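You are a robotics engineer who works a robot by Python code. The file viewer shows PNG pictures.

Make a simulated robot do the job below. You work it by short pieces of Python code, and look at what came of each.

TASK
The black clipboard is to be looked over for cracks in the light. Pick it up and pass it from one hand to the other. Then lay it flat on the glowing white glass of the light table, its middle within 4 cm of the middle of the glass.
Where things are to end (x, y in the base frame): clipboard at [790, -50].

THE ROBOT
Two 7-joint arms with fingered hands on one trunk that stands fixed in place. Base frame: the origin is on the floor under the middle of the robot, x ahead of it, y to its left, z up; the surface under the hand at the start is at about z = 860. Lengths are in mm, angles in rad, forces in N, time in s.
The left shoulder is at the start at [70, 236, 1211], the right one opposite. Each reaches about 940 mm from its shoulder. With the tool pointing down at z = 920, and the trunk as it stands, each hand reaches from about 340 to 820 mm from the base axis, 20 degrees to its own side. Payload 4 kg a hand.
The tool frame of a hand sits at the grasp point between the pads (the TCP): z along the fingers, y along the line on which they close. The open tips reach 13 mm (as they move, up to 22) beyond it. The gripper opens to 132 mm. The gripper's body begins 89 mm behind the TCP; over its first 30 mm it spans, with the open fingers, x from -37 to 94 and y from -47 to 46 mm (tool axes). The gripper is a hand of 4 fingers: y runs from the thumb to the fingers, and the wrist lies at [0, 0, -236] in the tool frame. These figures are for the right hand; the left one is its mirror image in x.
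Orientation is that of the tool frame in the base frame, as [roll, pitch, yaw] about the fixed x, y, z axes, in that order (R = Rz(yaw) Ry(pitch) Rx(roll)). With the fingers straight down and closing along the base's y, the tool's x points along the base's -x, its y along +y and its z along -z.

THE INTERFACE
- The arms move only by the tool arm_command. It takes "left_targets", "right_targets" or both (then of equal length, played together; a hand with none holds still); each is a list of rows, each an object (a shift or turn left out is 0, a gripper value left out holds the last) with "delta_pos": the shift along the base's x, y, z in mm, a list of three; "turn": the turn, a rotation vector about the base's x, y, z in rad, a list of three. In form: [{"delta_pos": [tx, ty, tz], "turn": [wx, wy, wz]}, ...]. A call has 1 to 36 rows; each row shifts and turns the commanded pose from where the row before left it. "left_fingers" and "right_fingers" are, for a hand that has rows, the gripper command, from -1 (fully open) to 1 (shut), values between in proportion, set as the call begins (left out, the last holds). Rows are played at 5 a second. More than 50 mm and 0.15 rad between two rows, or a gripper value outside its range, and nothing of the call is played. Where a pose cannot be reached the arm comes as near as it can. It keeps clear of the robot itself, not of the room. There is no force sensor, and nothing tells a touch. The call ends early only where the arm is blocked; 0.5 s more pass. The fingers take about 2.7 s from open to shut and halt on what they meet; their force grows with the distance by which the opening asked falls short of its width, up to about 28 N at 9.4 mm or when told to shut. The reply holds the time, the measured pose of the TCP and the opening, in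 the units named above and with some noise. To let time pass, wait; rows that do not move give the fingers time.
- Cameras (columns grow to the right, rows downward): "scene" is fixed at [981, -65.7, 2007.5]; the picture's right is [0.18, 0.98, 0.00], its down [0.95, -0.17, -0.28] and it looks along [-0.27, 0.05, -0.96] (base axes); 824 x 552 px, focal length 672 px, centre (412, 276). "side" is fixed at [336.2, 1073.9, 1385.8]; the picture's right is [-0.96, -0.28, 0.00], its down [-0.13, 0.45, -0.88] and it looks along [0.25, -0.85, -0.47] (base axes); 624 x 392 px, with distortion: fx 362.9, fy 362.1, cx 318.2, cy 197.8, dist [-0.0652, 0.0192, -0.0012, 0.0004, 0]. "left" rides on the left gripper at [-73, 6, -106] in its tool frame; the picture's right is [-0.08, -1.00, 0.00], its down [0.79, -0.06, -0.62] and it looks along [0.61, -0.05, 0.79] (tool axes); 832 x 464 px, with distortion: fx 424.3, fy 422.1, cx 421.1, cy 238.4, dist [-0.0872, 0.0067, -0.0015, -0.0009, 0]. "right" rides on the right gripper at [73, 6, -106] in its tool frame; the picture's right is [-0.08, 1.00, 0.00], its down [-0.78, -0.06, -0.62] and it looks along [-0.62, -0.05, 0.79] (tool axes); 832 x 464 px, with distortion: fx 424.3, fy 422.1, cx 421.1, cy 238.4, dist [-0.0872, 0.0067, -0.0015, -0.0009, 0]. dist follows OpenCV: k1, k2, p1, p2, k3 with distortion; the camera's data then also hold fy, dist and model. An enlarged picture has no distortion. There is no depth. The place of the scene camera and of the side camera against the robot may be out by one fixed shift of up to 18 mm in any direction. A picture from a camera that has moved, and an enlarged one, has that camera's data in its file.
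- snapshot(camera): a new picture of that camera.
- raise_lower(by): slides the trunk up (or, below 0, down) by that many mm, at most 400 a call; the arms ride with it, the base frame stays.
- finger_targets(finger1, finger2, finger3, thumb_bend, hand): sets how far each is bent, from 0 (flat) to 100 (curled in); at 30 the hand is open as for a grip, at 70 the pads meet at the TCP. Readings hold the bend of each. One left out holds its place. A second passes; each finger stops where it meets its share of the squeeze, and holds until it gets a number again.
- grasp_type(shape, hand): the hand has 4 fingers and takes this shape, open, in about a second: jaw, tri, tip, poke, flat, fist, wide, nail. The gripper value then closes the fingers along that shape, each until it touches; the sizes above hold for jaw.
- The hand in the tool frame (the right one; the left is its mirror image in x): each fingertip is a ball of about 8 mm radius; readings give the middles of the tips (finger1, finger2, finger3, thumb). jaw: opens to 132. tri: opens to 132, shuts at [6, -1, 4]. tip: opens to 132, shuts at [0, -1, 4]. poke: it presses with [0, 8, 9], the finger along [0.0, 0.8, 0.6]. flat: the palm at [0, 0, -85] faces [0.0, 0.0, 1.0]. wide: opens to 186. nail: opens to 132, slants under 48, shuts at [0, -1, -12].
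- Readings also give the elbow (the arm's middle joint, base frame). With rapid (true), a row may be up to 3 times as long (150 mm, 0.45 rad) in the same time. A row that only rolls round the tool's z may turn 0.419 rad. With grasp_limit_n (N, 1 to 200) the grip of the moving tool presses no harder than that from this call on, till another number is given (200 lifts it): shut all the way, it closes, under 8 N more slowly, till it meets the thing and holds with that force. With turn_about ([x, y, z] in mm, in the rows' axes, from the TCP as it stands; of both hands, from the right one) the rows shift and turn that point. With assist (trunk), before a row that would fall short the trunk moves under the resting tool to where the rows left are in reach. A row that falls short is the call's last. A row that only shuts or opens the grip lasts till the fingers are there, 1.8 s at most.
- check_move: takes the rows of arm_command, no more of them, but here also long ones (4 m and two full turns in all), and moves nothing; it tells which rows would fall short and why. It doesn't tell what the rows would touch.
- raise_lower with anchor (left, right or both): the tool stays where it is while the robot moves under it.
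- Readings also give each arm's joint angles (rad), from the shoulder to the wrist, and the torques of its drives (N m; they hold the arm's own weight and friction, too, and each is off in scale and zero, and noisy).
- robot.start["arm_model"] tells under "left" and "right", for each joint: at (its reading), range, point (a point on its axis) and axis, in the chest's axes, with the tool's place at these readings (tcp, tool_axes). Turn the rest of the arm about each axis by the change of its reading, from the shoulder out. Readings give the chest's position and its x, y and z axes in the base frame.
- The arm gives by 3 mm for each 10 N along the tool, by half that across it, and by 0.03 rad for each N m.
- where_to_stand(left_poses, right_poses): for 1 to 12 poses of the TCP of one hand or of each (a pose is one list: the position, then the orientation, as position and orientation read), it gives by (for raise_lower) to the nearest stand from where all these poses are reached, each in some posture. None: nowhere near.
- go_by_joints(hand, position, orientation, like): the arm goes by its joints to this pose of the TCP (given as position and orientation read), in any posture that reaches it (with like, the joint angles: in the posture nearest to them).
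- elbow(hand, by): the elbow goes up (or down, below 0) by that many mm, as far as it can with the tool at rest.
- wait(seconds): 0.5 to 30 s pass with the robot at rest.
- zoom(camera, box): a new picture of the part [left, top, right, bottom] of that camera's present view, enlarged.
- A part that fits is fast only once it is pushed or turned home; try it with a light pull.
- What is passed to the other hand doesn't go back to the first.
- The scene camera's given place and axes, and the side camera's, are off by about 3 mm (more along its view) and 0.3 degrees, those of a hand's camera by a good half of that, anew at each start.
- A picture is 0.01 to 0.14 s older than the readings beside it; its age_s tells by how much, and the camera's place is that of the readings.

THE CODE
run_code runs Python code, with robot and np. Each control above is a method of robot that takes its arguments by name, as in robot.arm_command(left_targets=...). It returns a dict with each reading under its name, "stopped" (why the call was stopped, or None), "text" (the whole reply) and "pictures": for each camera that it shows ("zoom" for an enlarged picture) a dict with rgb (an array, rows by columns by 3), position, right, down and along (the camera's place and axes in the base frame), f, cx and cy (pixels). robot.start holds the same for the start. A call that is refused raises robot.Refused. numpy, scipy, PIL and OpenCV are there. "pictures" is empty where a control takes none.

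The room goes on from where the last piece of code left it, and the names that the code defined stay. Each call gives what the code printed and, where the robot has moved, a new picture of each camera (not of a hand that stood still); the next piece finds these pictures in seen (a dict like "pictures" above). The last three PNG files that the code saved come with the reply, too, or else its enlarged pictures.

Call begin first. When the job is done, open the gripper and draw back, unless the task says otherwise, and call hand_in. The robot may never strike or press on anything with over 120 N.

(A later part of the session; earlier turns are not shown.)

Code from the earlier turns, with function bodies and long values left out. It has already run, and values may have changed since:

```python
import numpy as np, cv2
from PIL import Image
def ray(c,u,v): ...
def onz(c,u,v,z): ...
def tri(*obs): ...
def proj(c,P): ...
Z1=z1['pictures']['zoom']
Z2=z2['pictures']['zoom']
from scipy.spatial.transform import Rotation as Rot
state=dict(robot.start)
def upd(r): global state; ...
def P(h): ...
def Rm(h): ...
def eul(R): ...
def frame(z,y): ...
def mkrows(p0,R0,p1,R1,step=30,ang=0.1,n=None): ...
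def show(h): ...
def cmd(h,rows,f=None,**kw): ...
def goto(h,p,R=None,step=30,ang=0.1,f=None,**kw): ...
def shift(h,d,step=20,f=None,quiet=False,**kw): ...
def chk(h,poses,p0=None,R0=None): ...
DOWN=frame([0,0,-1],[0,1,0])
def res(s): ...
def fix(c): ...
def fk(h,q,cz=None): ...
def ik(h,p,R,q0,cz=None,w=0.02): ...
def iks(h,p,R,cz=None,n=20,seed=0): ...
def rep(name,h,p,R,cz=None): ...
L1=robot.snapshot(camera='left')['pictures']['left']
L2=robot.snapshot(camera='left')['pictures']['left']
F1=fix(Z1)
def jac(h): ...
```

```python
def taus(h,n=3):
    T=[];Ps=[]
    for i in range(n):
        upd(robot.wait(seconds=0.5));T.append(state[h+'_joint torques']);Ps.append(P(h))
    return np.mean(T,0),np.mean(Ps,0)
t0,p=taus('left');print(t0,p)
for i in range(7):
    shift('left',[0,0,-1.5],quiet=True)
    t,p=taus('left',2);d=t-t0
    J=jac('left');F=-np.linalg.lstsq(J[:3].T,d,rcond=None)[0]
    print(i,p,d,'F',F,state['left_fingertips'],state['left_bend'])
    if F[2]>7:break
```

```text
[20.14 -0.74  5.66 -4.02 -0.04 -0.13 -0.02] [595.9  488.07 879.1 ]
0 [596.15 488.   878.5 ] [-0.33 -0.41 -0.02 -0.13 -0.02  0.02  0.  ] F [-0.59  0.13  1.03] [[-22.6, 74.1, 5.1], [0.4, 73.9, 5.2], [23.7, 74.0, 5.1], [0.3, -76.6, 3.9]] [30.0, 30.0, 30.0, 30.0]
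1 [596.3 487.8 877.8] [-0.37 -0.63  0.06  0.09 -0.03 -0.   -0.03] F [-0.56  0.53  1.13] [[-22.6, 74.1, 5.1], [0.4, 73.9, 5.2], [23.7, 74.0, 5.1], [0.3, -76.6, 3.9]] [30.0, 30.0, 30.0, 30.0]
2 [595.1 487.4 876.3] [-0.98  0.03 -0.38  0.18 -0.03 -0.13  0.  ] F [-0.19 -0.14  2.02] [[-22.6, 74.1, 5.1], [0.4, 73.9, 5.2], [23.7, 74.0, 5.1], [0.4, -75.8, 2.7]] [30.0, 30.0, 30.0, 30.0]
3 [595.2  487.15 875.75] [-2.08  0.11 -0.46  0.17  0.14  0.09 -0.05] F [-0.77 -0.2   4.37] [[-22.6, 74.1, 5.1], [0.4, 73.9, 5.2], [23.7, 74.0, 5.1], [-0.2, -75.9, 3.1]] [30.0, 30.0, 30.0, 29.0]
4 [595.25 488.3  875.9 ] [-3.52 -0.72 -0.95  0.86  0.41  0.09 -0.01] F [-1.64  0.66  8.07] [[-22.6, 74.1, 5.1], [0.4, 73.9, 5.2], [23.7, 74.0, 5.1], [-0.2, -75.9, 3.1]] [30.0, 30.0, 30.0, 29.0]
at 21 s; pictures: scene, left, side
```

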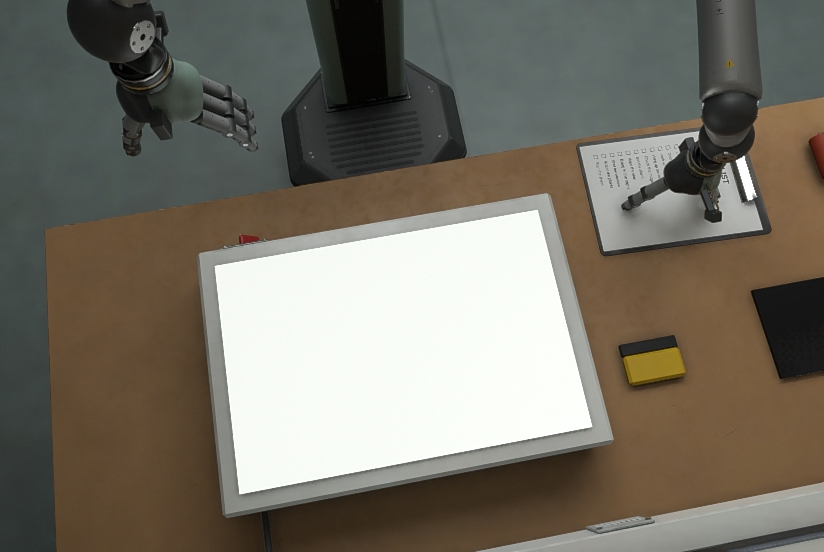

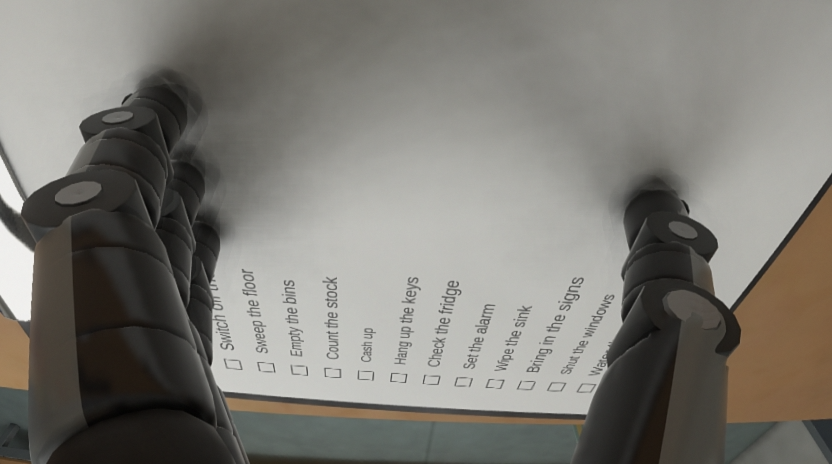

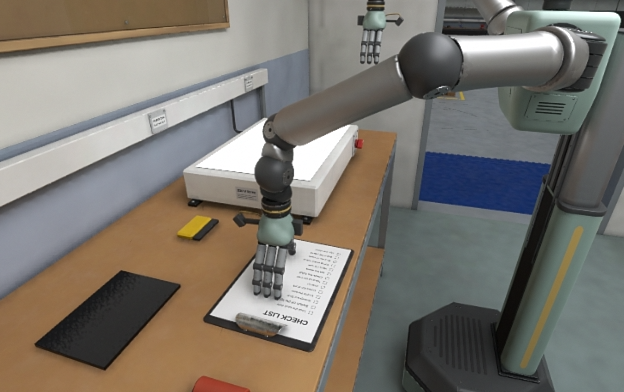

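```python
shift('left',[0,0,-0.7],quiet=True)
shift('left',[-25,0,0],step=4)
t,p=taus('left',2);print(t-t0,p,state['left_fingertips'])
Zs=fix(robot.zoom(camera='scene',box=[560,80,800,250])['pictures']['zoom'])
```

```text
[left] t=23.5 pos [573.8 487.6 875.5] z [ 0.005  0.002 -1.   ] y [0.006 1.    0.002] gap 132.0 stopped None
   q [1.709, 0.871, -2.297, 1.204, -1.002, 0.288, -2.758] tau [14.2, -0.6, 4.0, -2.39, -0.84, 0.15, 0.01] elbow [311.7, 486.2, 1323.3] bend [30.0, 30.0, 30.0, 29.0] chest z 1310.4
[-5.23 -0.12 -1.4   1.47 -0.58  0.25  0.08] [573.55 487.55 875.25] [[-22.6, 74.1, 5.1], [0.1, 74.2, 4.5], [22.9, 74.3, 6.1], [-0.2, -75.2, 4.1]]
at 25 s; pictures: scene, left, side, 050_zoom.png
```

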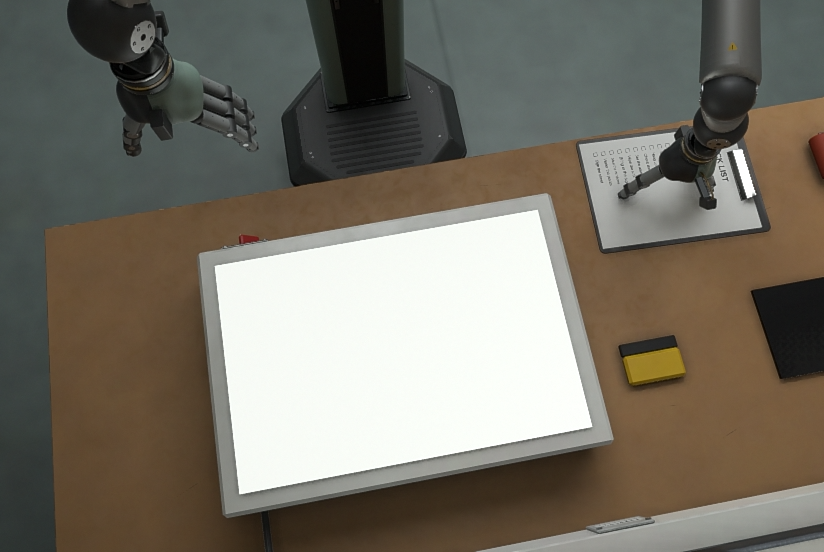

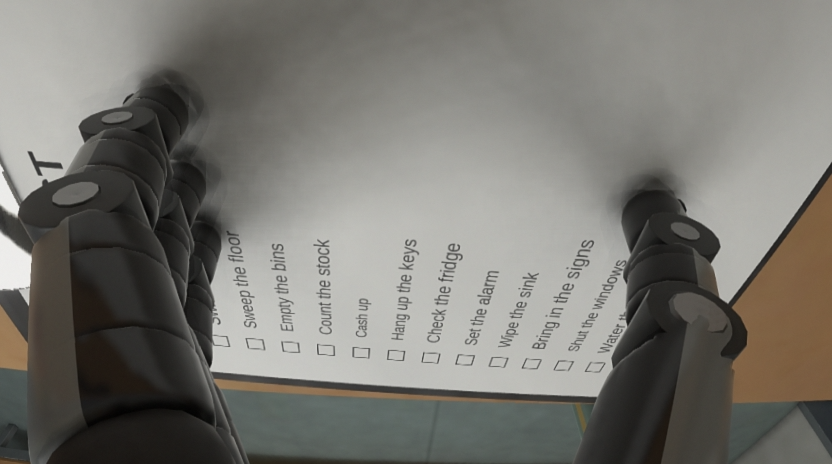

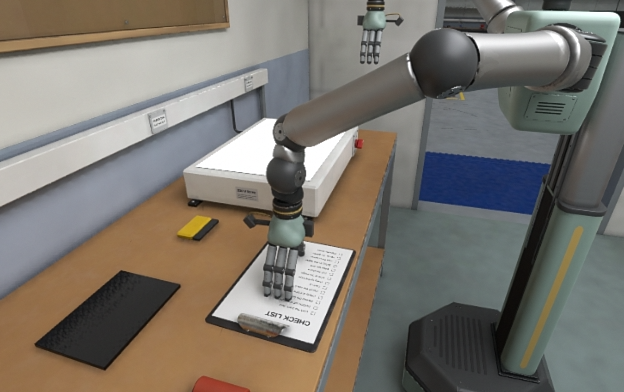

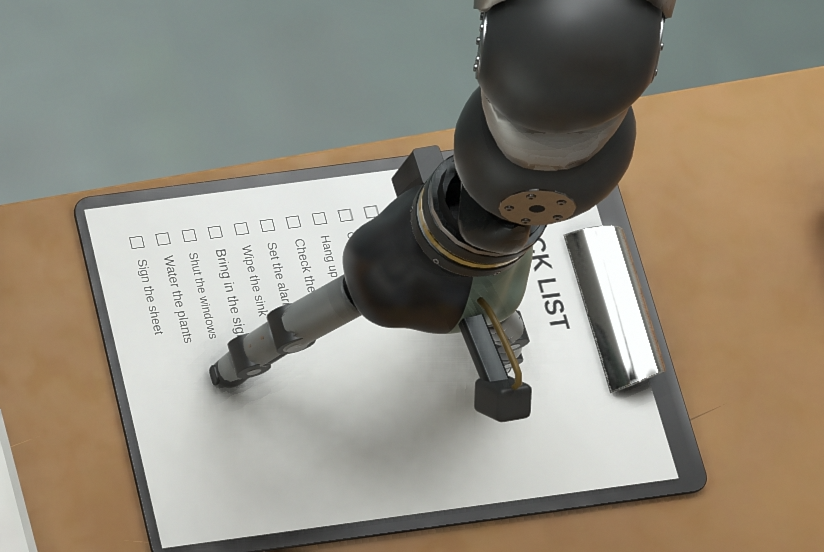

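```python
print(onz(Zs,84,209,863),onz(F1,86,152,863))
shift('left',[0,0,-3],step=1.5,quiet=True)
t,p=taus('left',2);d=t-t0;J=jac('left');print(p,d,'F',-np.linalg.lstsq(J[:3].T,d,rcond=None)[0],state['left_fingertips'],state['left_bend'])
shift('left',[-15,0,0],step=3)
t,p=taus('left',2);d=t-t0;J=jac('left');print(p,d,'F',-np.linalg.lstsq(J[:3].T,d,rcond=None)[0],state['left_fingertips'],state['left_bend'])
Zs=fix(robot.zoom(camera='scene',box=[560,80,800,250])['pictures']['zoom'])
```

```text
[455.74 355.82 863.  ] [460.87 355.7  863.  ]
[572.3  486.35 875.15] [-7.39  0.34 -2.42  2.   -0.37  0.19  0.03] F [ 0.81  1.09 13.57] [[-22.6, 74.1, 5.1], [0.1, 74.2, 4.5], [23.3, 73.9, 5.0], [0.0, -76.5, 3.1]] [30.0, 30.0, 30.0, 31.0]
[left] t=27.9 pos [560.4 486.9 875. ] z [ 0.009  0.006 -1.   ] y [0.01  1.    0.006] gap 131.4 stopped None
   q [1.721, 0.916, -2.295, 1.272, -1.002, 0.246, -2.749] tau [10.42, 0.28, 2.1, -1.22, -1.27, 0.3, 0.08] elbow [301.1, 495.4, 1325.3] bend [30.0, 29.0, 30.0, 30.0] chest z 1311.5
[560.3 486.9 875.2] [-9.88  0.55 -3.51  2.5  -1.25  0.41  0.08] F [ 2.52  1.73 17.03] [[-22.6, 74.1, 5.1], [0.5, 74.3, 5.5], [23.3, 73.9, 5.0], [0.0, -76.5, 3.1]] [30.0, 30.0, 30.0, 29.0]
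at 29 s; pictures: scene, left, side, 058_zoom.png
```

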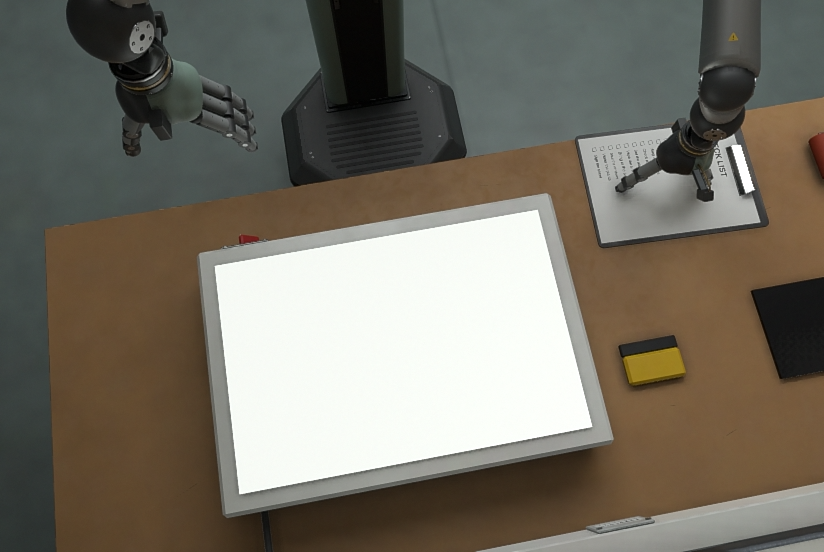

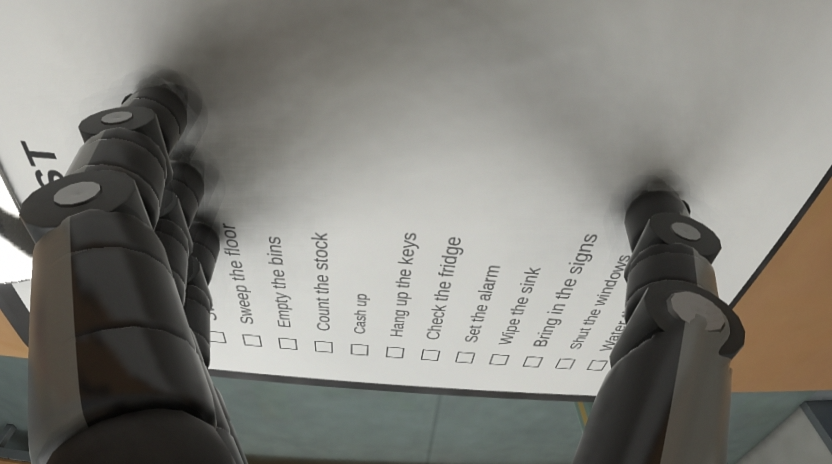

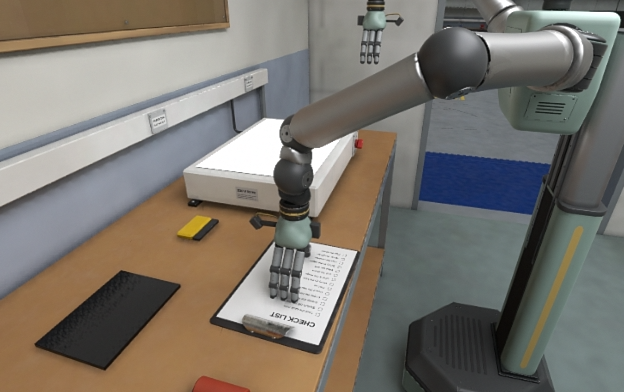

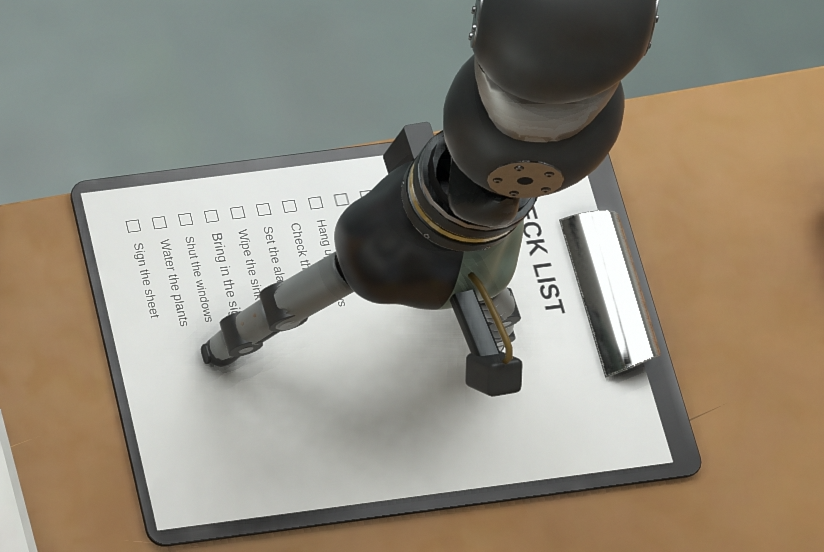

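```python
print(onz(Zs,80,192,863))
def force(h,t0,n=2):
    t,p=taus(h,n);d=t-t0;J=jac(h);F=-np.linalg.lstsq(J[:3].T,d,rcond=None)[0];print(p,d,'F',F);return F
shift('left',[-45,0,0],step=3)
force('left',t0)
Zs=fix(robot.zoom(camera='scene',box=[550,70,790,240])['pictures']['zoom'])
```

```text
[444.69 356.24 863.  ]
[left] t=32.5 pos [514.3 486.4 874.7] z [ 0.009  0.003 -1.   ] y [0.004 1.    0.003] gap 132.1 stopped None
   q [1.772, 1.052, -2.297, 1.466, -1.021, 0.147, -2.726] tau [8.3, -1.01, 2.23, -0.35, -1.08, 0.61, -0.05] elbow [265.2, 526.1, 1329.4] bend [30.0, 30.0, 30.0, 23.0] chest z 1311.5
[513.75 486.   874.8 ] [-11.05  -0.48  -3.27   2.97  -1.16   0.39   0.05] F [ 0.93  4.46 21.69]
at 33 s; pictures: scene, left, side, 063_zoom.png
```

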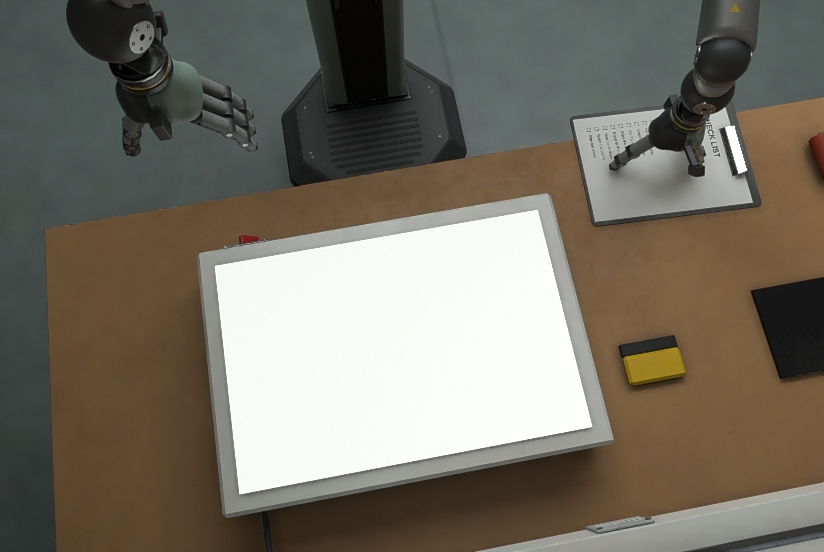

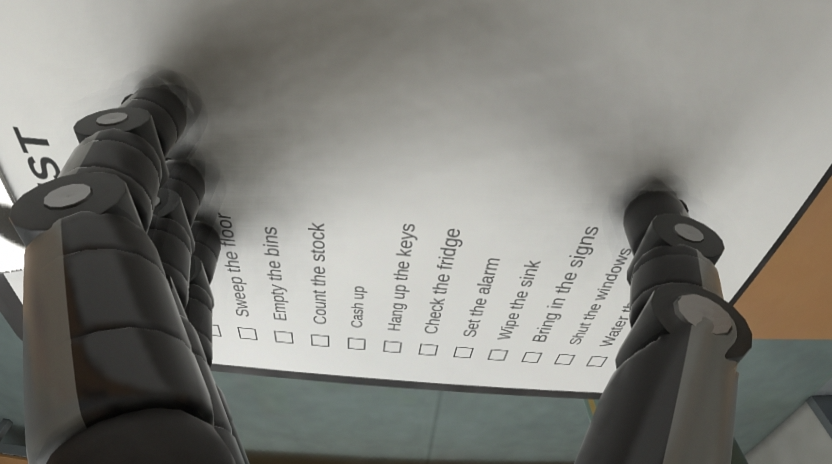

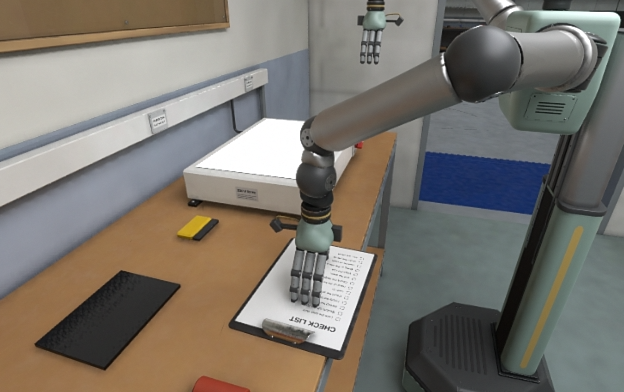

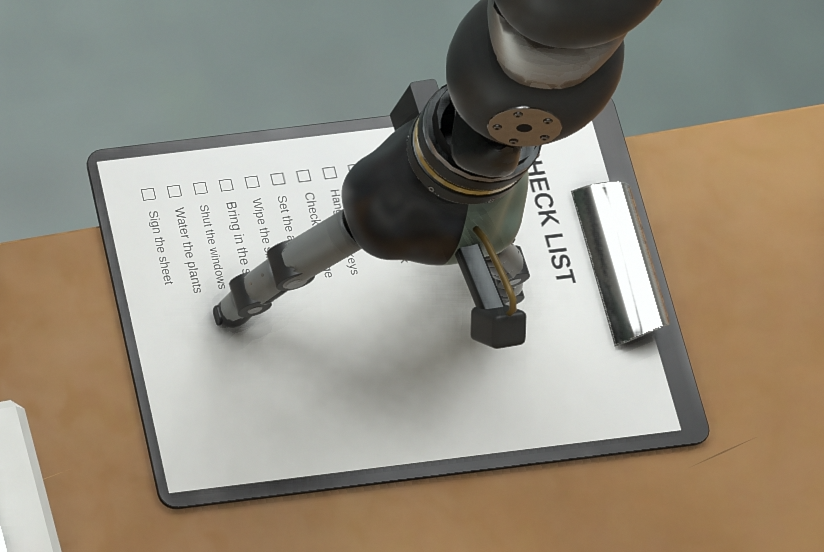

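```python
a,b,c=[onz(Zs,u,v,863) for u,v in[(97,161),(169,492),(681,430)]];print(a,b,c)
pa=[onz(F1,u,v,863) for u,v in[(86,152),(164,491),(681,420),(581,88)]];print(pa)
dx=np.mean([a-pa[0],b-pa[1],c-pa[2]],0);print('moved',dx,'centre',np.array([572.2,503.8])+dx[:2])
rem=(572.2+dx[0])-479
print(rem)
shift('left',[-rem-1,0,0.8],step=3)
force('left',t0)
Zs=fix(robot.zoom(camera='scene',box=[550,60,790,230])['pictures']['zoom'])
```

```text
[402.9  357.51 863.  ] [612.02 346.25 863.  ] [628.37 641.68 863.  ]
[array([460.87, 355.7 , 863.  ]), array([670.13, 346.73, 863.  ]), array([682.13, 642.83, 863.  ]), array([473.4 , 651.84, 863.  ])]
moved [-56.62   0.06   0.  ] centre [515.58 503.86]
36.58466697550455
[left] t=36.5 pos [474.7 487.7 876.7] z [ 0.006  0.003 -1.   ] y [0.007 1.    0.003] gap 131.0 stopped None
   q [1.763, 1.182, -2.225, 1.609, -1.086, 0.047, -2.731] tau [9.77, -1.27, 4.18, -0.54, -0.99, 0.16, 0.04] elbow [226.2, 547.6, 1320.7] bend [30.0, 30.0, 30.0, 30.0] chest z 1307.9
[474.6  487.55 876.8 ] [-11.12  -0.41  -1.52   3.06  -0.93   0.32   0.05] F [ 0.38  6.28 21.38]
at 38 s; pictures: scene, left, side, 068_zoom.png
```

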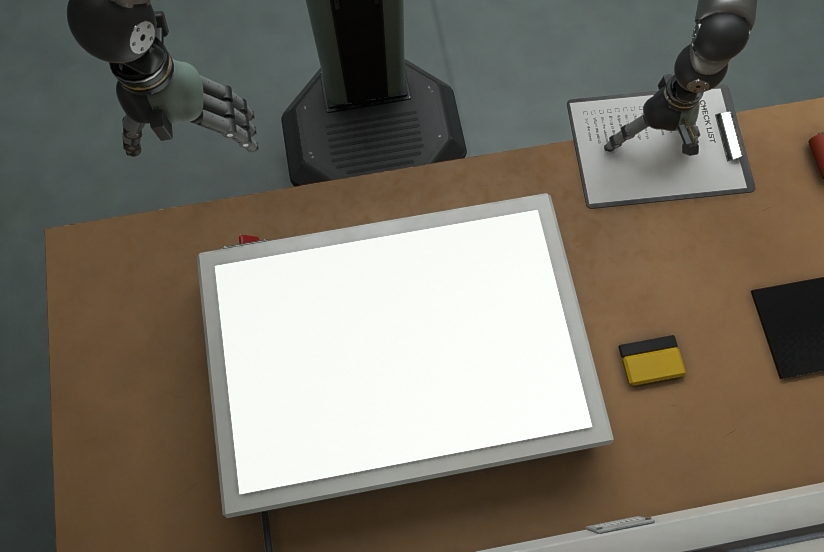

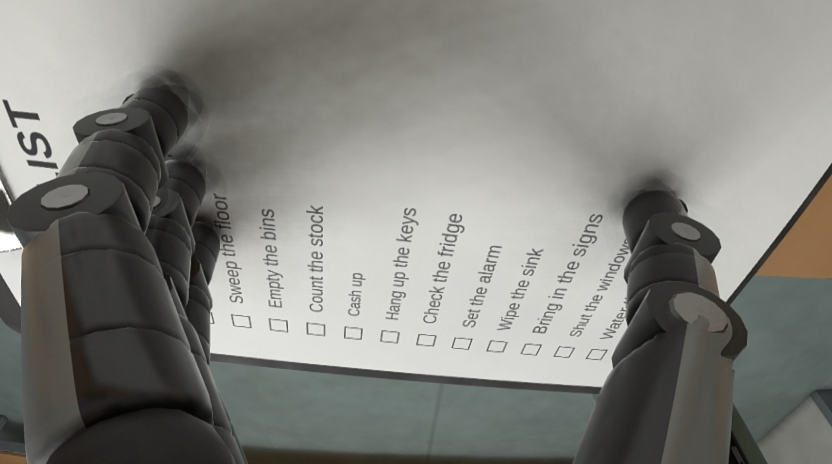

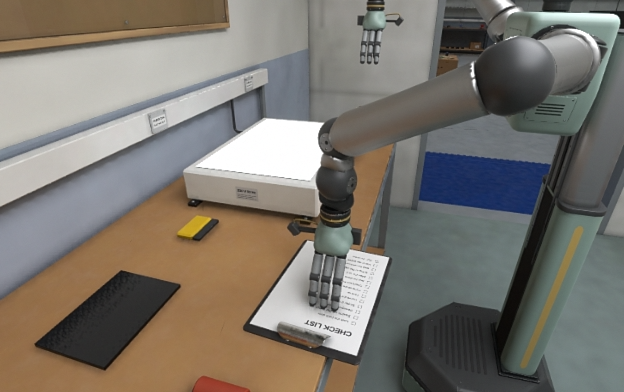

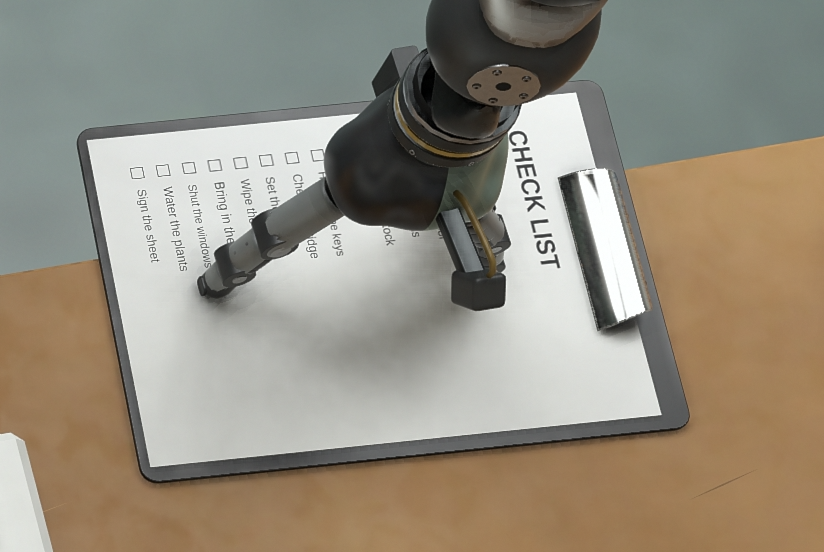

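```python
def board(c,uvs,z):
    # paper corners in the order: bottom-left, bottom-right, top-right, top-left (as printed)
    p=np.array([onz(c,u,v,z) for u,v in uvs]);ctr=p.mean(0)
    L=(p[2]+p[3]-p[0]-p[1])/2;W=(p[1]+p[2]-p[0]-p[3])/2
    l=L/np.linalg.norm(L);w=W/np.linalg.norm(W)
    bc=ctr+l*4.5
    print('corners',p.round(1).tolist(),'size',np.linalg.norm(L).round(1),np.linalg.norm(W).round(1),'board centre',bc,'long axis',l,'yaw of W deg',np.degrees(np.arctan2(w[1],w[0])))
    return bc,l,w
bc,l,w=board(Zs,[(88,140),(151,467),(661,415),(576,93)],863)
if bc[0]>470:
    shift('left',[0,0,12],step=2)
    shift('left',[0,0,110],step=20)
Zs=fix(robot.zoom(camera='scene',box=[550,60,790,230])['pictures']['zoom'])
```

```text
corners [[367.5, 361.0, 863.0], [576.5, 345.1, 863.0], [598.4, 639.7, 863.0], [389.8, 655.5, 863.0]] size 295.4 209.4 board centre [483.37 504.81 863.  ] long axis [0.07 1.   0.  ] yaw of W deg -4.341354800674764
[left] t=39.2 pos [472.  487.3 880.7] z [-0.002 -0.    -1.   ] y [ 0.005  1.    -0.   ] gap 131.2 stopped None
   q [1.778, 1.194, -2.22, 1.621, -1.11, 0.052, -2.73] tau [14.05, -3.55, 7.79, -1.71, -0.2, 0.0, -0.01] elbow [223.9, 546.8, 1320.5] bend [30.0, 29.0, 30.0, 30.0] chest z 1308.4
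[left] t=40.9 pos [471.7 487.7 993.3] z [-0. -0. -1.] y [ 0.005  1.    -0.   ] gap 131.3 stopped None
   q [2.012, 1.255, -2.138, 1.702, -1.408, 0.112, -2.726] tau [12.55, -6.6, 8.55, -2.57, -0.12, -0.04, -0.09] elbow [194.5, 558.0, 1353.3] bend [30.0, 29.0, 30.0, 30.0] chest z 1309.9
at 41 s; pictures: scene, left, side, 072_zoom.png
```

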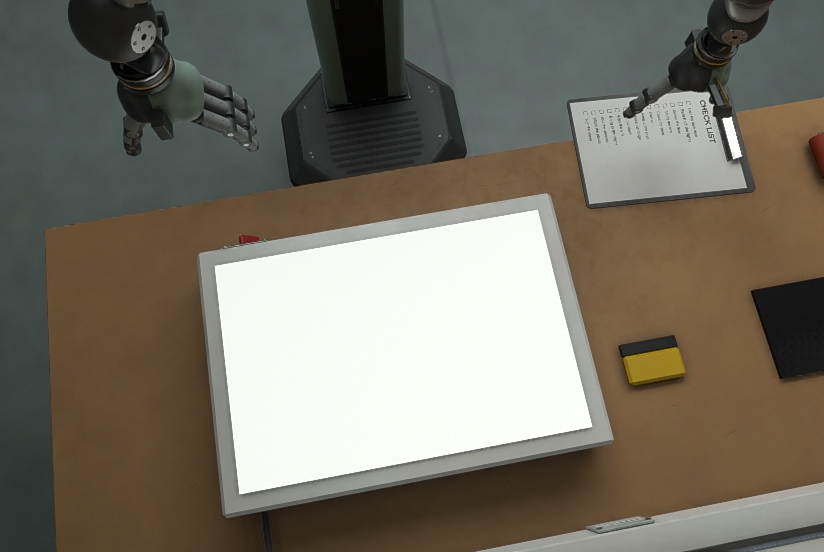

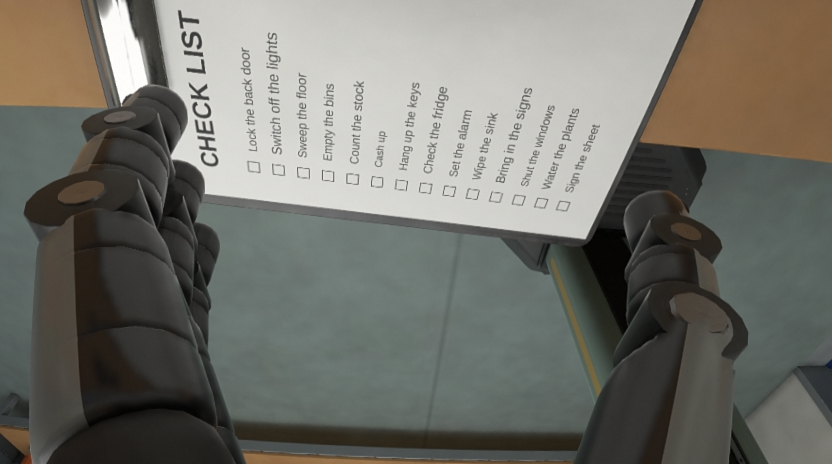

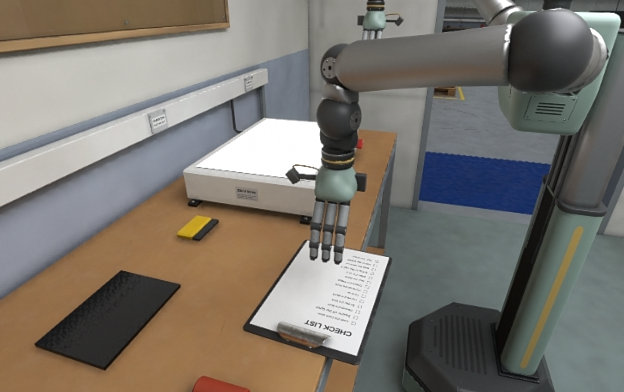

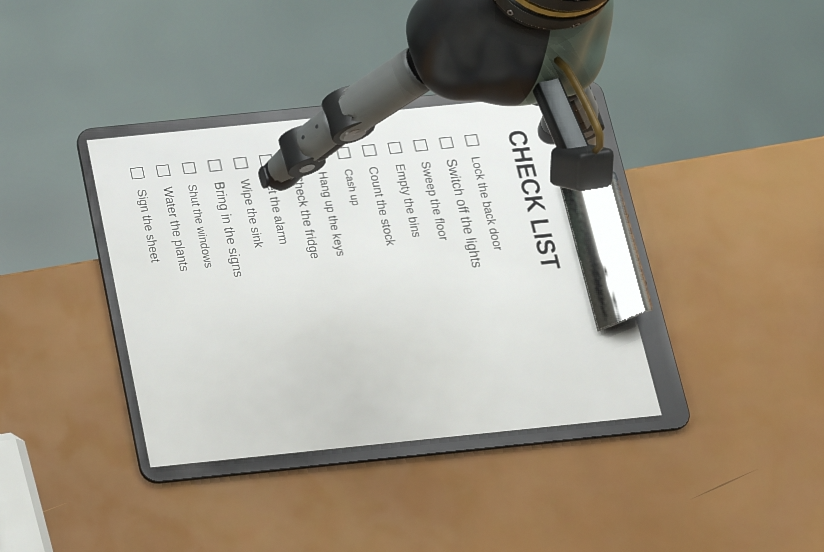

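```python
RG=frame([w[0],w[1],0],[0,0,1])
G=np.array([420,522,862.])
pre=G-RG[:,2]*105
for nm,p in[('grasp',G),('pre',pre),('prehigh',pre+[0,0,200])]:
    rep(nm,'left',p,RG)
chk('left',[([400,520,1080],DOWN),(pre+[60,0,200],frame([1,0,-1],[0,1,0])),(pre+[40,0,200],frame([1,0,-1],[1,0,1])),(pre+[0,0,170],RG),(pre,RG),(G,RG)])
```

```text
grasp left cz None 6
     0.62 [-0.43  0.22  0.8   1.46 -0.83  0.52  0.11] elbow [-50. 334. 997.]
     0.55 [-0.39  0.19  0.86  1.44 -0.91  0.48  0.06] elbow [-39. 326. 991.]
     0.46 [-0.69  0.57  0.27  1.53  0.08  0.65  0.65] elbow [ -90.  431. 1068.]
pre left cz None 4
     0.46 [-0.58  0.16  0.96  1.46 -1.01  0.65  0.03] elbow [-101.  319. 1017.]
     0.24 [-0.8   0.98 -0.47  1.41  1.22  0.54  1.29] elbow [ -56.  519. 1147.]
     0.23 [-0.46  0.11  1.12  1.4  -1.24  0.53 -0.09] elbow [-70. 305. 998.]
prehigh left cz None 5
     0.41 [-0.74  0.11  1.21  2.1  -0.89  0.47  0.63] elbow [-151.  303. 1049.]
     0.32 [-0.56  0.06  1.35  2.07 -1.14  0.41  0.57] elbow [-107.  289. 1014.]
     0.32 [-0.83  0.14  1.14  2.11 -0.75  0.5   0.67] elbow [-172.  315. 1072.]
left hand would fall short: row 1, 2, 3, 4, 5, 6 (row 1: joint 3, 5 at its end (1 is at the shoulder); short by 50.0 mm and 0.0 rad; another posture of the arm reaches the last pose; with assist the robot looks for a place from which the rows are in reach)
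left fingertips at the last pose, as now bent (base frame): [[425.0, 500.0, 935.0], [427.0, 523.0, 935.0], [427.0, 546.0, 935.0], [424.0, 523.0, 785.0]]
at 41 s; pictures: scene, side
```

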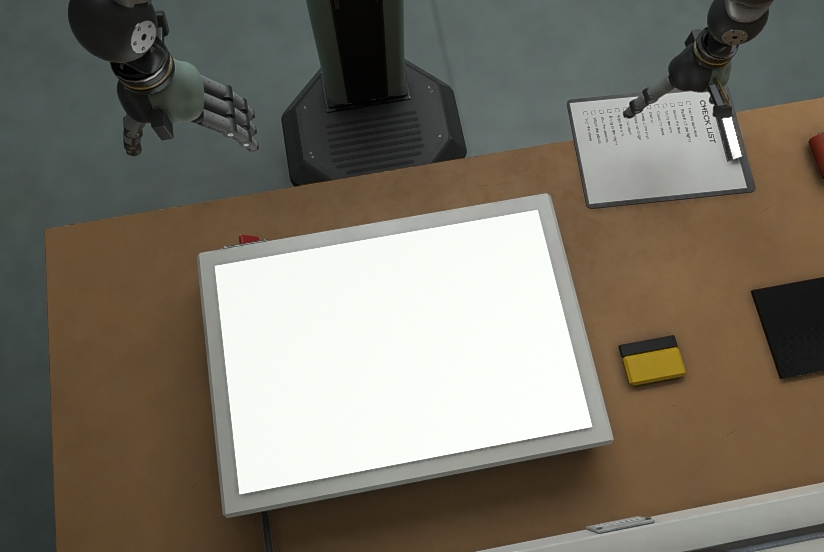

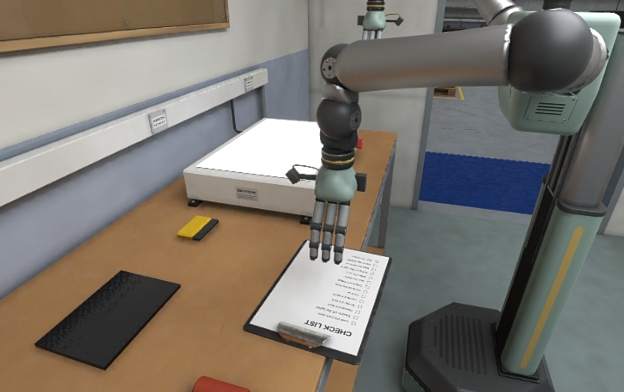

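```python
def hull(h):
    s=1 if h=='right' else -1
    return np.array([[0,0,0],[23,82,13],[-23,82,13],[0,-85,13],[94*s,6,-106],[0,0,-236]],float)
def simj(h,qa,qb,cz=None,n=10):
    for s in np.linspace(0,1,n+1):
        q=np.array(qa)*(1-s)+np.array(qb)*s;p,R,pts=fk(h,q,cz);H=p+hull(h)@R.T
        print(round(s,1),'tcp',p.round(),'z',R[:,2].round(1),'minz',H[:,2].min().round(),'elbow',pts[3].round(),'wrist',pts[5].round())
qa=np.array(state['left_joint angles'])
for tgt in ([430,520,1120],[500,520,1150]):
  for q0 in([-0.74,0.3,1.0,2.0,-0.7,0.47,0.63],[-0.8,1.0,0,2.0,0.6,0.47,1.3],[0.3,0.9,-0.6,2.0,1.0,-0.5,1.0]):
    qb,e=ik('left',np.array(tgt,float),RG,np.array(q0));print(tgt,qb,e);simj('left',qa,qb,n=8)
```

```text
[430, 520, 1120] [-0.65  0.35  1.02  2.18 -0.66  0.18  0.84] 0.0001496704710085575
0.0 tcp [470. 488. 996.] z [ 0. -0. -1.] minz 983.0 elbow [ 198.  560. 1351.] wrist [ 469.  489. 1232.]
0.1 tcp [523. 358. 993.] z [ 0.1 -0.2 -1. ] minz 963.0 elbow [ 243.  541. 1323.] wrist [ 502.  399. 1225.]
0.2 tcp [ 539.  216. 1002.] z [ 0.1 -0.4 -0.9] minz 952.0 elbow [ 272.  520. 1271.] wrist [ 511.  318. 1212.]
0.4 tcp [ 536.  101. 1039.] z [ 0.1 -0.7 -0.7] minz 975.0 elbow [ 277.  498. 1203.] wrist [ 503.  267. 1205.]
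0.5 tcp [ 540.   51. 1098.] z [ 0.2 -0.9 -0.4] minz 1046.0 elbow [ 251.  476. 1130.] wrist [ 489.  260. 1197.]
0.6 tcp [ 559.   84. 1148.] z [ 0.4 -0.9 -0.1] minz 1070.0 elbow [ 193.  455. 1066.] wrist [ 466.  299. 1178.]
0.8 tcp [ 571.  195. 1158.] z [ 0.7 -0.8  0.1] minz 1083.0 elbow [ 106.  433. 1024.] wrist [ 417.  374. 1145.]
0.9 tcp [ 535.  356. 1134.] z [ 0.9 -0.5  0.1] minz 1056.0 elbow [   1.  410. 1015.] wrist [ 325.  462. 1114.]
1.0 tcp [ 430.  520. 1120.] z [ 1.  -0.1  0. ] minz 1035.0 elbow [-107.  383. 1047.] wrist [ 194.  538. 1120.]
[430, 520, 1120] [-1.12  0.66  0.85  2.2   0.    0.23  1.02] 0.0005083513657897973
0.0 tcp [470. 488. 996.] z [ 0. -0. -1.] minz 983.0 elbow [ 198.  560. 1351.] wrist [ 469.  489. 1232.]
0.1 tcp [511. 361. 963.] z [ 0.1 -0.2 -1. ] minz 931.0 elbow [ 231.  547. 1312.] wrist [ 492.  412. 1193.]
0.2 tcp [522. 228. 951.] z [ 0.1 -0.5 -0.9] minz 897.0 elbow [ 245.  534. 1254.] wrist [ 493.  344. 1154.]
0.4 tcp [521. 126. 971.] z [ 0.2 -0.7 -0.6] minz 910.0 elbow [ 231.  522. 1187.] wrist [ 478.  301. 1124.]
0.5 tcp [ 529.   89. 1012.] z [ 0.3 -0.9 -0.4] minz 965.0 elbow [ 186.  511. 1126.] wrist [ 454.  295. 1101.]
0.6 tcp [ 547.  131. 1046.] z [ 0.5 -0.8 -0.1] minz 977.0 elbow [ 113.  501. 1085.] wrist [ 419.  327. 1081.]
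0.8 tcp [ 547.  242. 1060.] z [ 0.8 -0.6 -0. ] minz 994.0 elbow [  22.  491. 1076.] wrist [ 363.  391. 1065.]
0.9 tcp [ 505.  388. 1072.] z [ 0.9 -0.3  0. ] minz 990.0 elbow [ -74.  481. 1106.] wrist [ 283.  469. 1072.]
1.0 tcp [ 430.  520. 1120.] z [ 1.  -0.1  0. ] minz 1035.0 elbow [-154.  469. 1178.] wrist [ 194.  538. 1120.]
[430, 520, 1120] [-0.04  1.92 -1.38  2.13  1.44 -0.02  1.36] 0.0003412731411390374
0.0 tcp [470. 488. 996.] z [ 0. -0. -1.] minz 983.0 elbow [ 198.  560. 1351.] wrist [ 469.  489. 1232.]
0.1 tcp [491. 440. 928.] z [ 0.2 -0.2 -1. ] minz 894.0 elbow [ 179.  569. 1316.] wrist [ 453.  484. 1157.]
0.2 tcp [500. 407. 891.] z [ 0.3 -0.3 -0.9] minz 840.0 elbow [ 151.  577. 1292.] wrist [ 422.  483. 1101.]
0.4 tcp [503. 398. 882.] z [ 0.5 -0.4 -0.8] minz 824.0 elbow [ 119.  582. 1284.] wrist [ 383.  488. 1064.]
0.5 tcp [499. 411. 896.] z [ 0.7 -0.4 -0.6] minz 850.0 elbow [  89.  585. 1291.] wrist [ 340.  499. 1047.]
0.6 tcp [488. 440. 931.] z [ 0.8 -0.3 -0.5] minz 903.0 elbow [  67.  586. 1310.] wrist [ 296.  512. 1047.]
0.8 tcp [472. 473. 983.] z [ 0.9 -0.2 -0.3] minz 933.0 elbow [  57.  585. 1337.] wrist [ 255.  524. 1063.]
0.9 tcp [ 451.  502. 1048.] z [ 1.  -0.1 -0.2] minz 972.0 elbow [  61.  581. 1369.] wrist [ 221.  534. 1088.]
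1.0 tcp [ 430.  520. 1120.] z [ 1.  -0.1  0. ] minz 1035.0 elbow [  80.  575. 1398.] wrist [ 194.  538. 1120.]
[500, 520, 1150] [-0.48  0.5   0.91  2.13 -0.64  0.02  0.89] 0.0002070263184634015
0.0 tcp [470. 488. 996.] z [ 0. -0. -1.] minz 983.0 elbow [ 198.  560. 1351.] wrist [ 469.  489. 1232.]
0.1 tcp [527. 373. 997.] z [ 0.1 -0.2 -1. ] minz 968.0 elbow [ 237.  544. 1326.] wrist [ 500.  409. 1229.]
0.2 tcp [ 556.  248. 1008.] z [ 0.2 -0.4 -0.9] minz 960.0 elbow [ 263.  527. 1281.] wrist [ 512.  338. 1222.]
0.4 tcp [ 566.  145. 1042.] z [ 0.2 -0.6 -0.7] minz 979.0 elbow [ 270.  510. 1222.] wrist [ 509.  292. 1218.]
0.5 tcp [ 577.   94. 1095.] z [ 0.3 -0.8 -0.5] minz 1039.0 elbow [ 252.  494. 1158.] wrist [ 499.  283. 1214.]
0.6 tcp [ 595.  116. 1144.] z [ 0.5 -0.8 -0.3] minz 1080.0 elbow [ 208.  478. 1098.] wrist [ 480.  314. 1203.]
0.8 tcp [ 608.  211. 1166.] z [ 0.7 -0.7 -0.1] minz 1099.0 elbow [ 139.  463. 1053.] wrist [ 442.  378. 1180.]
0.9 tcp [ 584.  357. 1159.] z [ 0.9 -0.4  0. ] minz 1082.0 elbow [  51.  446. 1031.] wrist [ 371.  460. 1155.]
1.0 tcp [ 500.  520. 1150.] z [ 1.  -0.1  0. ] minz 1065.0 elbow [ -47.  427. 1042.] wrist [ 264.  538. 1150.]
[500, 520, 1150] [-1.12  0.93  0.83  2.15  0.14  0.07  1.15] 0.00047183838909004917
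0.0 tcp [470. 488. 996.] z [ 0. -0. -1.] minz 983.0 elbow [ 198.  560. 1351.] wrist [ 469.  489. 1232.]
0.1 tcp [514. 379. 962.] z [ 0.1 -0.2 -1. ] minz 930.0 elbow [ 221.  553. 1311.] wrist [ 488.  427. 1192.]
0.2 tcp [537. 271. 950.] z [ 0.2 -0.4 -0.9] minz 897.0 elbow [ 226.  546. 1260.] wrist [ 489.  377. 1156.]
0.4 tcp [551. 195. 963.] z [ 0.3 -0.6 -0.7] minz 903.0 elbow [ 209.  541. 1207.] wrist [ 477.  348. 1128.]
0.5 tcp [566. 172. 993.] z [ 0.5 -0.7 -0.5] minz 953.0 elbow [ 169.  537. 1161.] wrist [ 456.  347. 1108.]
0.6 tcp [ 580.  212. 1024.] z [ 0.7 -0.7 -0.3] minz 972.0 elbow [ 111.  535. 1132.] wrist [ 425.  375. 1094.]
0.8 tcp [ 578.  303. 1052.] z [ 0.8 -0.5 -0.2] minz 989.0 elbow [  40.  533. 1128.] wrist [ 380.  426. 1091.]
0.9 tcp [ 548.  419. 1088.] z [ 1.  -0.3 -0.1] minz 1007.0 elbow [ -31.  532. 1153.] wrist [ 323.  486. 1106.]
1.0 tcp [ 500.  520. 1150.] z [ 1.  -0.1  0. ] minz 1065.0 elbow [ -90.  530. 1209.] wrist [ 264.  538. 1150.]
[500, 520, 1150] [ 0.1   1.93 -1.22  2.1   1.15 -0.11  1.45] 0.0003532690556419686
0.0 tcp [470. 488. 996.] z [ 0. -0. -1.] minz 983.0 elbow [ 198.  560. 1351.] wrist [ 469.  489. 1232.]
0.1 tcp [496. 447. 940.] z [ 0.2 -0.2 -1. ] minz 907.0 elbow [ 178.  569. 1318.] wrist [ 456.  486. 1169.]
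0.2 tcp [515. 422. 912.] z [ 0.3 -0.3 -0.9] minz 863.0 elbow [ 150.  577. 1296.] wrist [ 432.  488. 1124.]
0.4 tcp [527. 419. 910.] z [ 0.5 -0.3 -0.8] minz 851.0 elbow [ 119.  582. 1289.] wrist [ 402.  495. 1095.]
0.5 tcp [533. 437. 928.] z [ 0.7 -0.3 -0.7] minz 880.0 elbow [  89.  586. 1295.] wrist [ 369.  508. 1083.]
0.6 tcp [532. 465. 966.] z [ 0.8 -0.2 -0.5] minz 939.0 elbow [  67.  586. 1314.] wrist [ 336.  521. 1085.]
0.8 tcp [ 524.  494. 1019.] z [ 0.9 -0.2 -0.3] minz 972.0 elbow [  55.  585. 1342.] wrist [ 306.  532. 1100.]
0.9 tcp [ 513.  514. 1082.] z [ 1.  -0.1 -0.2] minz 1007.0 elbow [  56.  580. 1374.] wrist [ 281.  539. 1123.]
1.0 tcp [ 500.  520. 1150.] z [ 1.  -0.1  0. ] minz 1065.0 elbow [  72.  573. 1406.] wrist [ 264.  538. 1150.]
at 41 s; pictures: none, as the robot has not moved
```

```python
way=[([470,420,1090],frame([0,-1,-1],[0,1,-1])),([480,250,1160],frame([0,-1,0],[0,0,-1])),([480,250,1160],frame([0,-1,0],[-1,0,0])),([480,250,1160],frame([0,-1,0],[0,0,1])),
([500,400,1130],frame([1,-1,0],[0,0,1])),([440,520,1060],RG),(pre+[0,0,140],RG),(pre,RG),(G,RG)]
chk('left',way)
```

```text
left hand would fall short: row 7, 8, 9 (row 7: joint 3, 5 at its end (1 is at the shoulder); short by 47.0 mm and 0.0 rad; another posture of the arm reaches the last pose; with assist the robot looks for a place from which the rows are in reach)
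left fingertips at the last pose, as now bent (base frame): [[425.0, 500.0, 935.0], [427.0, 523.0, 935.0], [427.0, 546.0, 935.0], [424.0, 523.0, 785.0]]
at 41 s; pictures: scene, side
```

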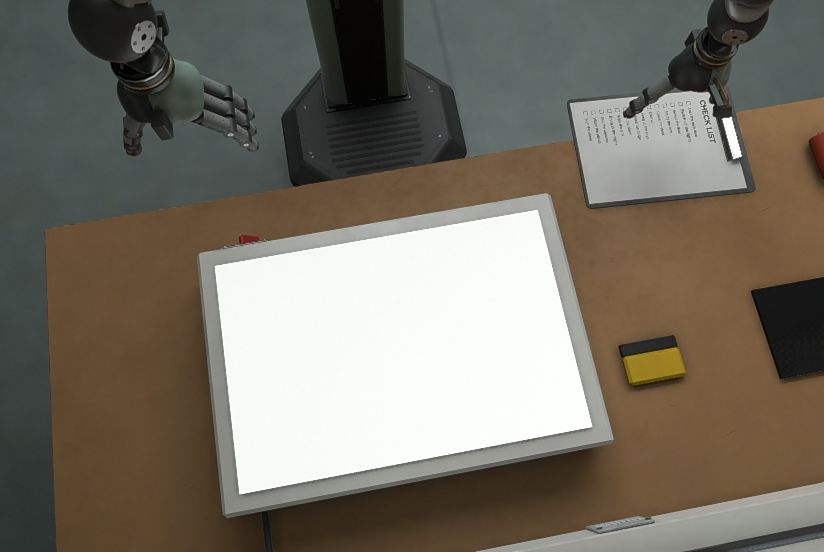

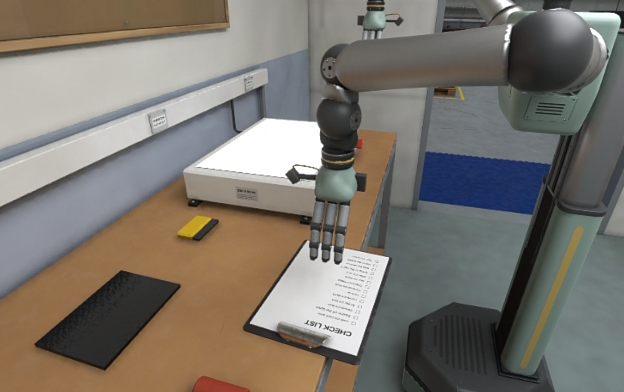

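```python
for p,R in way[:4]:
    r=goto('left',p,R,step=35,ang=0.13)
    if r['stopped']:break
qa=np.array(state['left_joint angles'])
qb,e=ik('left',np.array([480,520,1130.]),RG,np.array([-0.48,0.5,0.91,2.13,-0.64,0.02,0.89]));print(qb,e);simj('left',qa,qb,n=8)
```

```text
[left] t=42.8 pos [ 470.8  419.3 1089.5] z [ 0.002 -0.711 -0.703] y [-0.002  0.703 -0.711] gap 131.3 stopped None
   q [2.07, 1.319, -2.145, 1.428, -1.403, 0.916, -3.009] tau [11.95, -8.67, 8.57, -1.74, 0.09, 0.62, -0.02] elbow [177.6, 562.5, 1350.9] bend [30.0, 30.0, 30.0, 30.0] chest z 1310.6
[left] t=44.4 pos [ 478.9  252.3 1160.8] z [-0.006 -1.    -0.007] y [-0.003  0.007 -1.   ] gap 131.3 stopped None
   q [1.316, 1.417, -1.679, 1.747, 0.023, 1.243, -1.913] tau [10.15, 5.14, 9.51, 0.14, 1.26, 0.14, -0.02] elbow [151.9, 572.6, 1288.8] bend [30.0, 30.0, 30.0, 30.0] chest z 1310.7
[left] t=47.3 pos [ 482.2  248.6 1159. ] z [ 0.004 -1.    -0.007] y [-1.    -0.004  0.002] gap 131.3 stopped None
   q [1.105, 1.41, -1.435, 1.751, -0.079, 1.225, -0.407] tau [10.65, 6.97, 9.66, 0.23, 1.22, 0.38, -0.02] elbow [147.4, 570.4, 1279.4] bend [30.0, 30.0, 30.0, 30.0] chest z 1312.7
[left] t=50.3 pos [ 480.4  249.9 1159. ] z [ 0.004 -1.     0.006] y [-0.002  0.006  1.   ] gap 131.3 stopped None
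   q [0.911, 1.405, -1.211, 1.749, -0.157, 1.23, 1.112] tau [10.44, 10.21, 9.65, 0.45, 1.27, 0.32, -0.04] elbow [144.7, 575.6, 1274.0] bend [30.0, 30.0, 30.0, 30.0] chest z 1315.0
[-0.53  0.44  0.92  2.12 -0.64  0.08  0.83] 3.234424115922179e-05
0.0 tcp [ 476.  249. 1161.] z [ 0. -1.  0.] minz 1076.0 elbow [ 145.  574. 1271.] wrist [ 475.  486. 1160.]
0.1 tcp [ 498.  196. 1178.] z [ 0.  -1.   0.1] minz 1094.0 elbow [ 165.  562. 1236.] wrist [ 491.  431. 1164.]
0.2 tcp [ 517.  161. 1200.] z [ 0.1 -1.   0.1] minz 1118.0 elbow [ 172.  547. 1195.] wrist [ 494.  394. 1168.]
0.4 tcp [ 536.  153. 1222.] z [ 0.2 -1.   0.2] minz 1142.0 elbow [ 164.  530. 1153.] wrist [ 486.  378. 1171.]
0.5 tcp [ 556.  176. 1235.] z [ 0.4 -0.9  0.3] minz 1158.0 elbow [ 141.  511. 1112.] wrist [ 468.  386. 1170.]
0.6 tcp [ 571.  230. 1234.] z [ 0.6 -0.8  0.3] minz 1157.0 elbow [ 104.  489. 1077.] wrist [ 438.  412. 1162.]
0.8 tcp [ 571.  312. 1213.] z [ 0.8 -0.6  0.3] minz 1134.0 elbow [  54.  465. 1052.] wrist [ 393.  452. 1149.]
0.9 tcp [ 545.  412. 1174.] z [ 0.9 -0.4  0.2] minz 1093.0 elbow [  -4.  438. 1040.] wrist [ 328.  497. 1136.]
1.0 tcp [ 480.  520. 1130.] z [ 1.  -0.1 -0. ] minz 1045.0 elbow [ -67.  408. 1044.] wrist [ 244.  538. 1130.]
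at 50 s; pictures: scene, left, side
```

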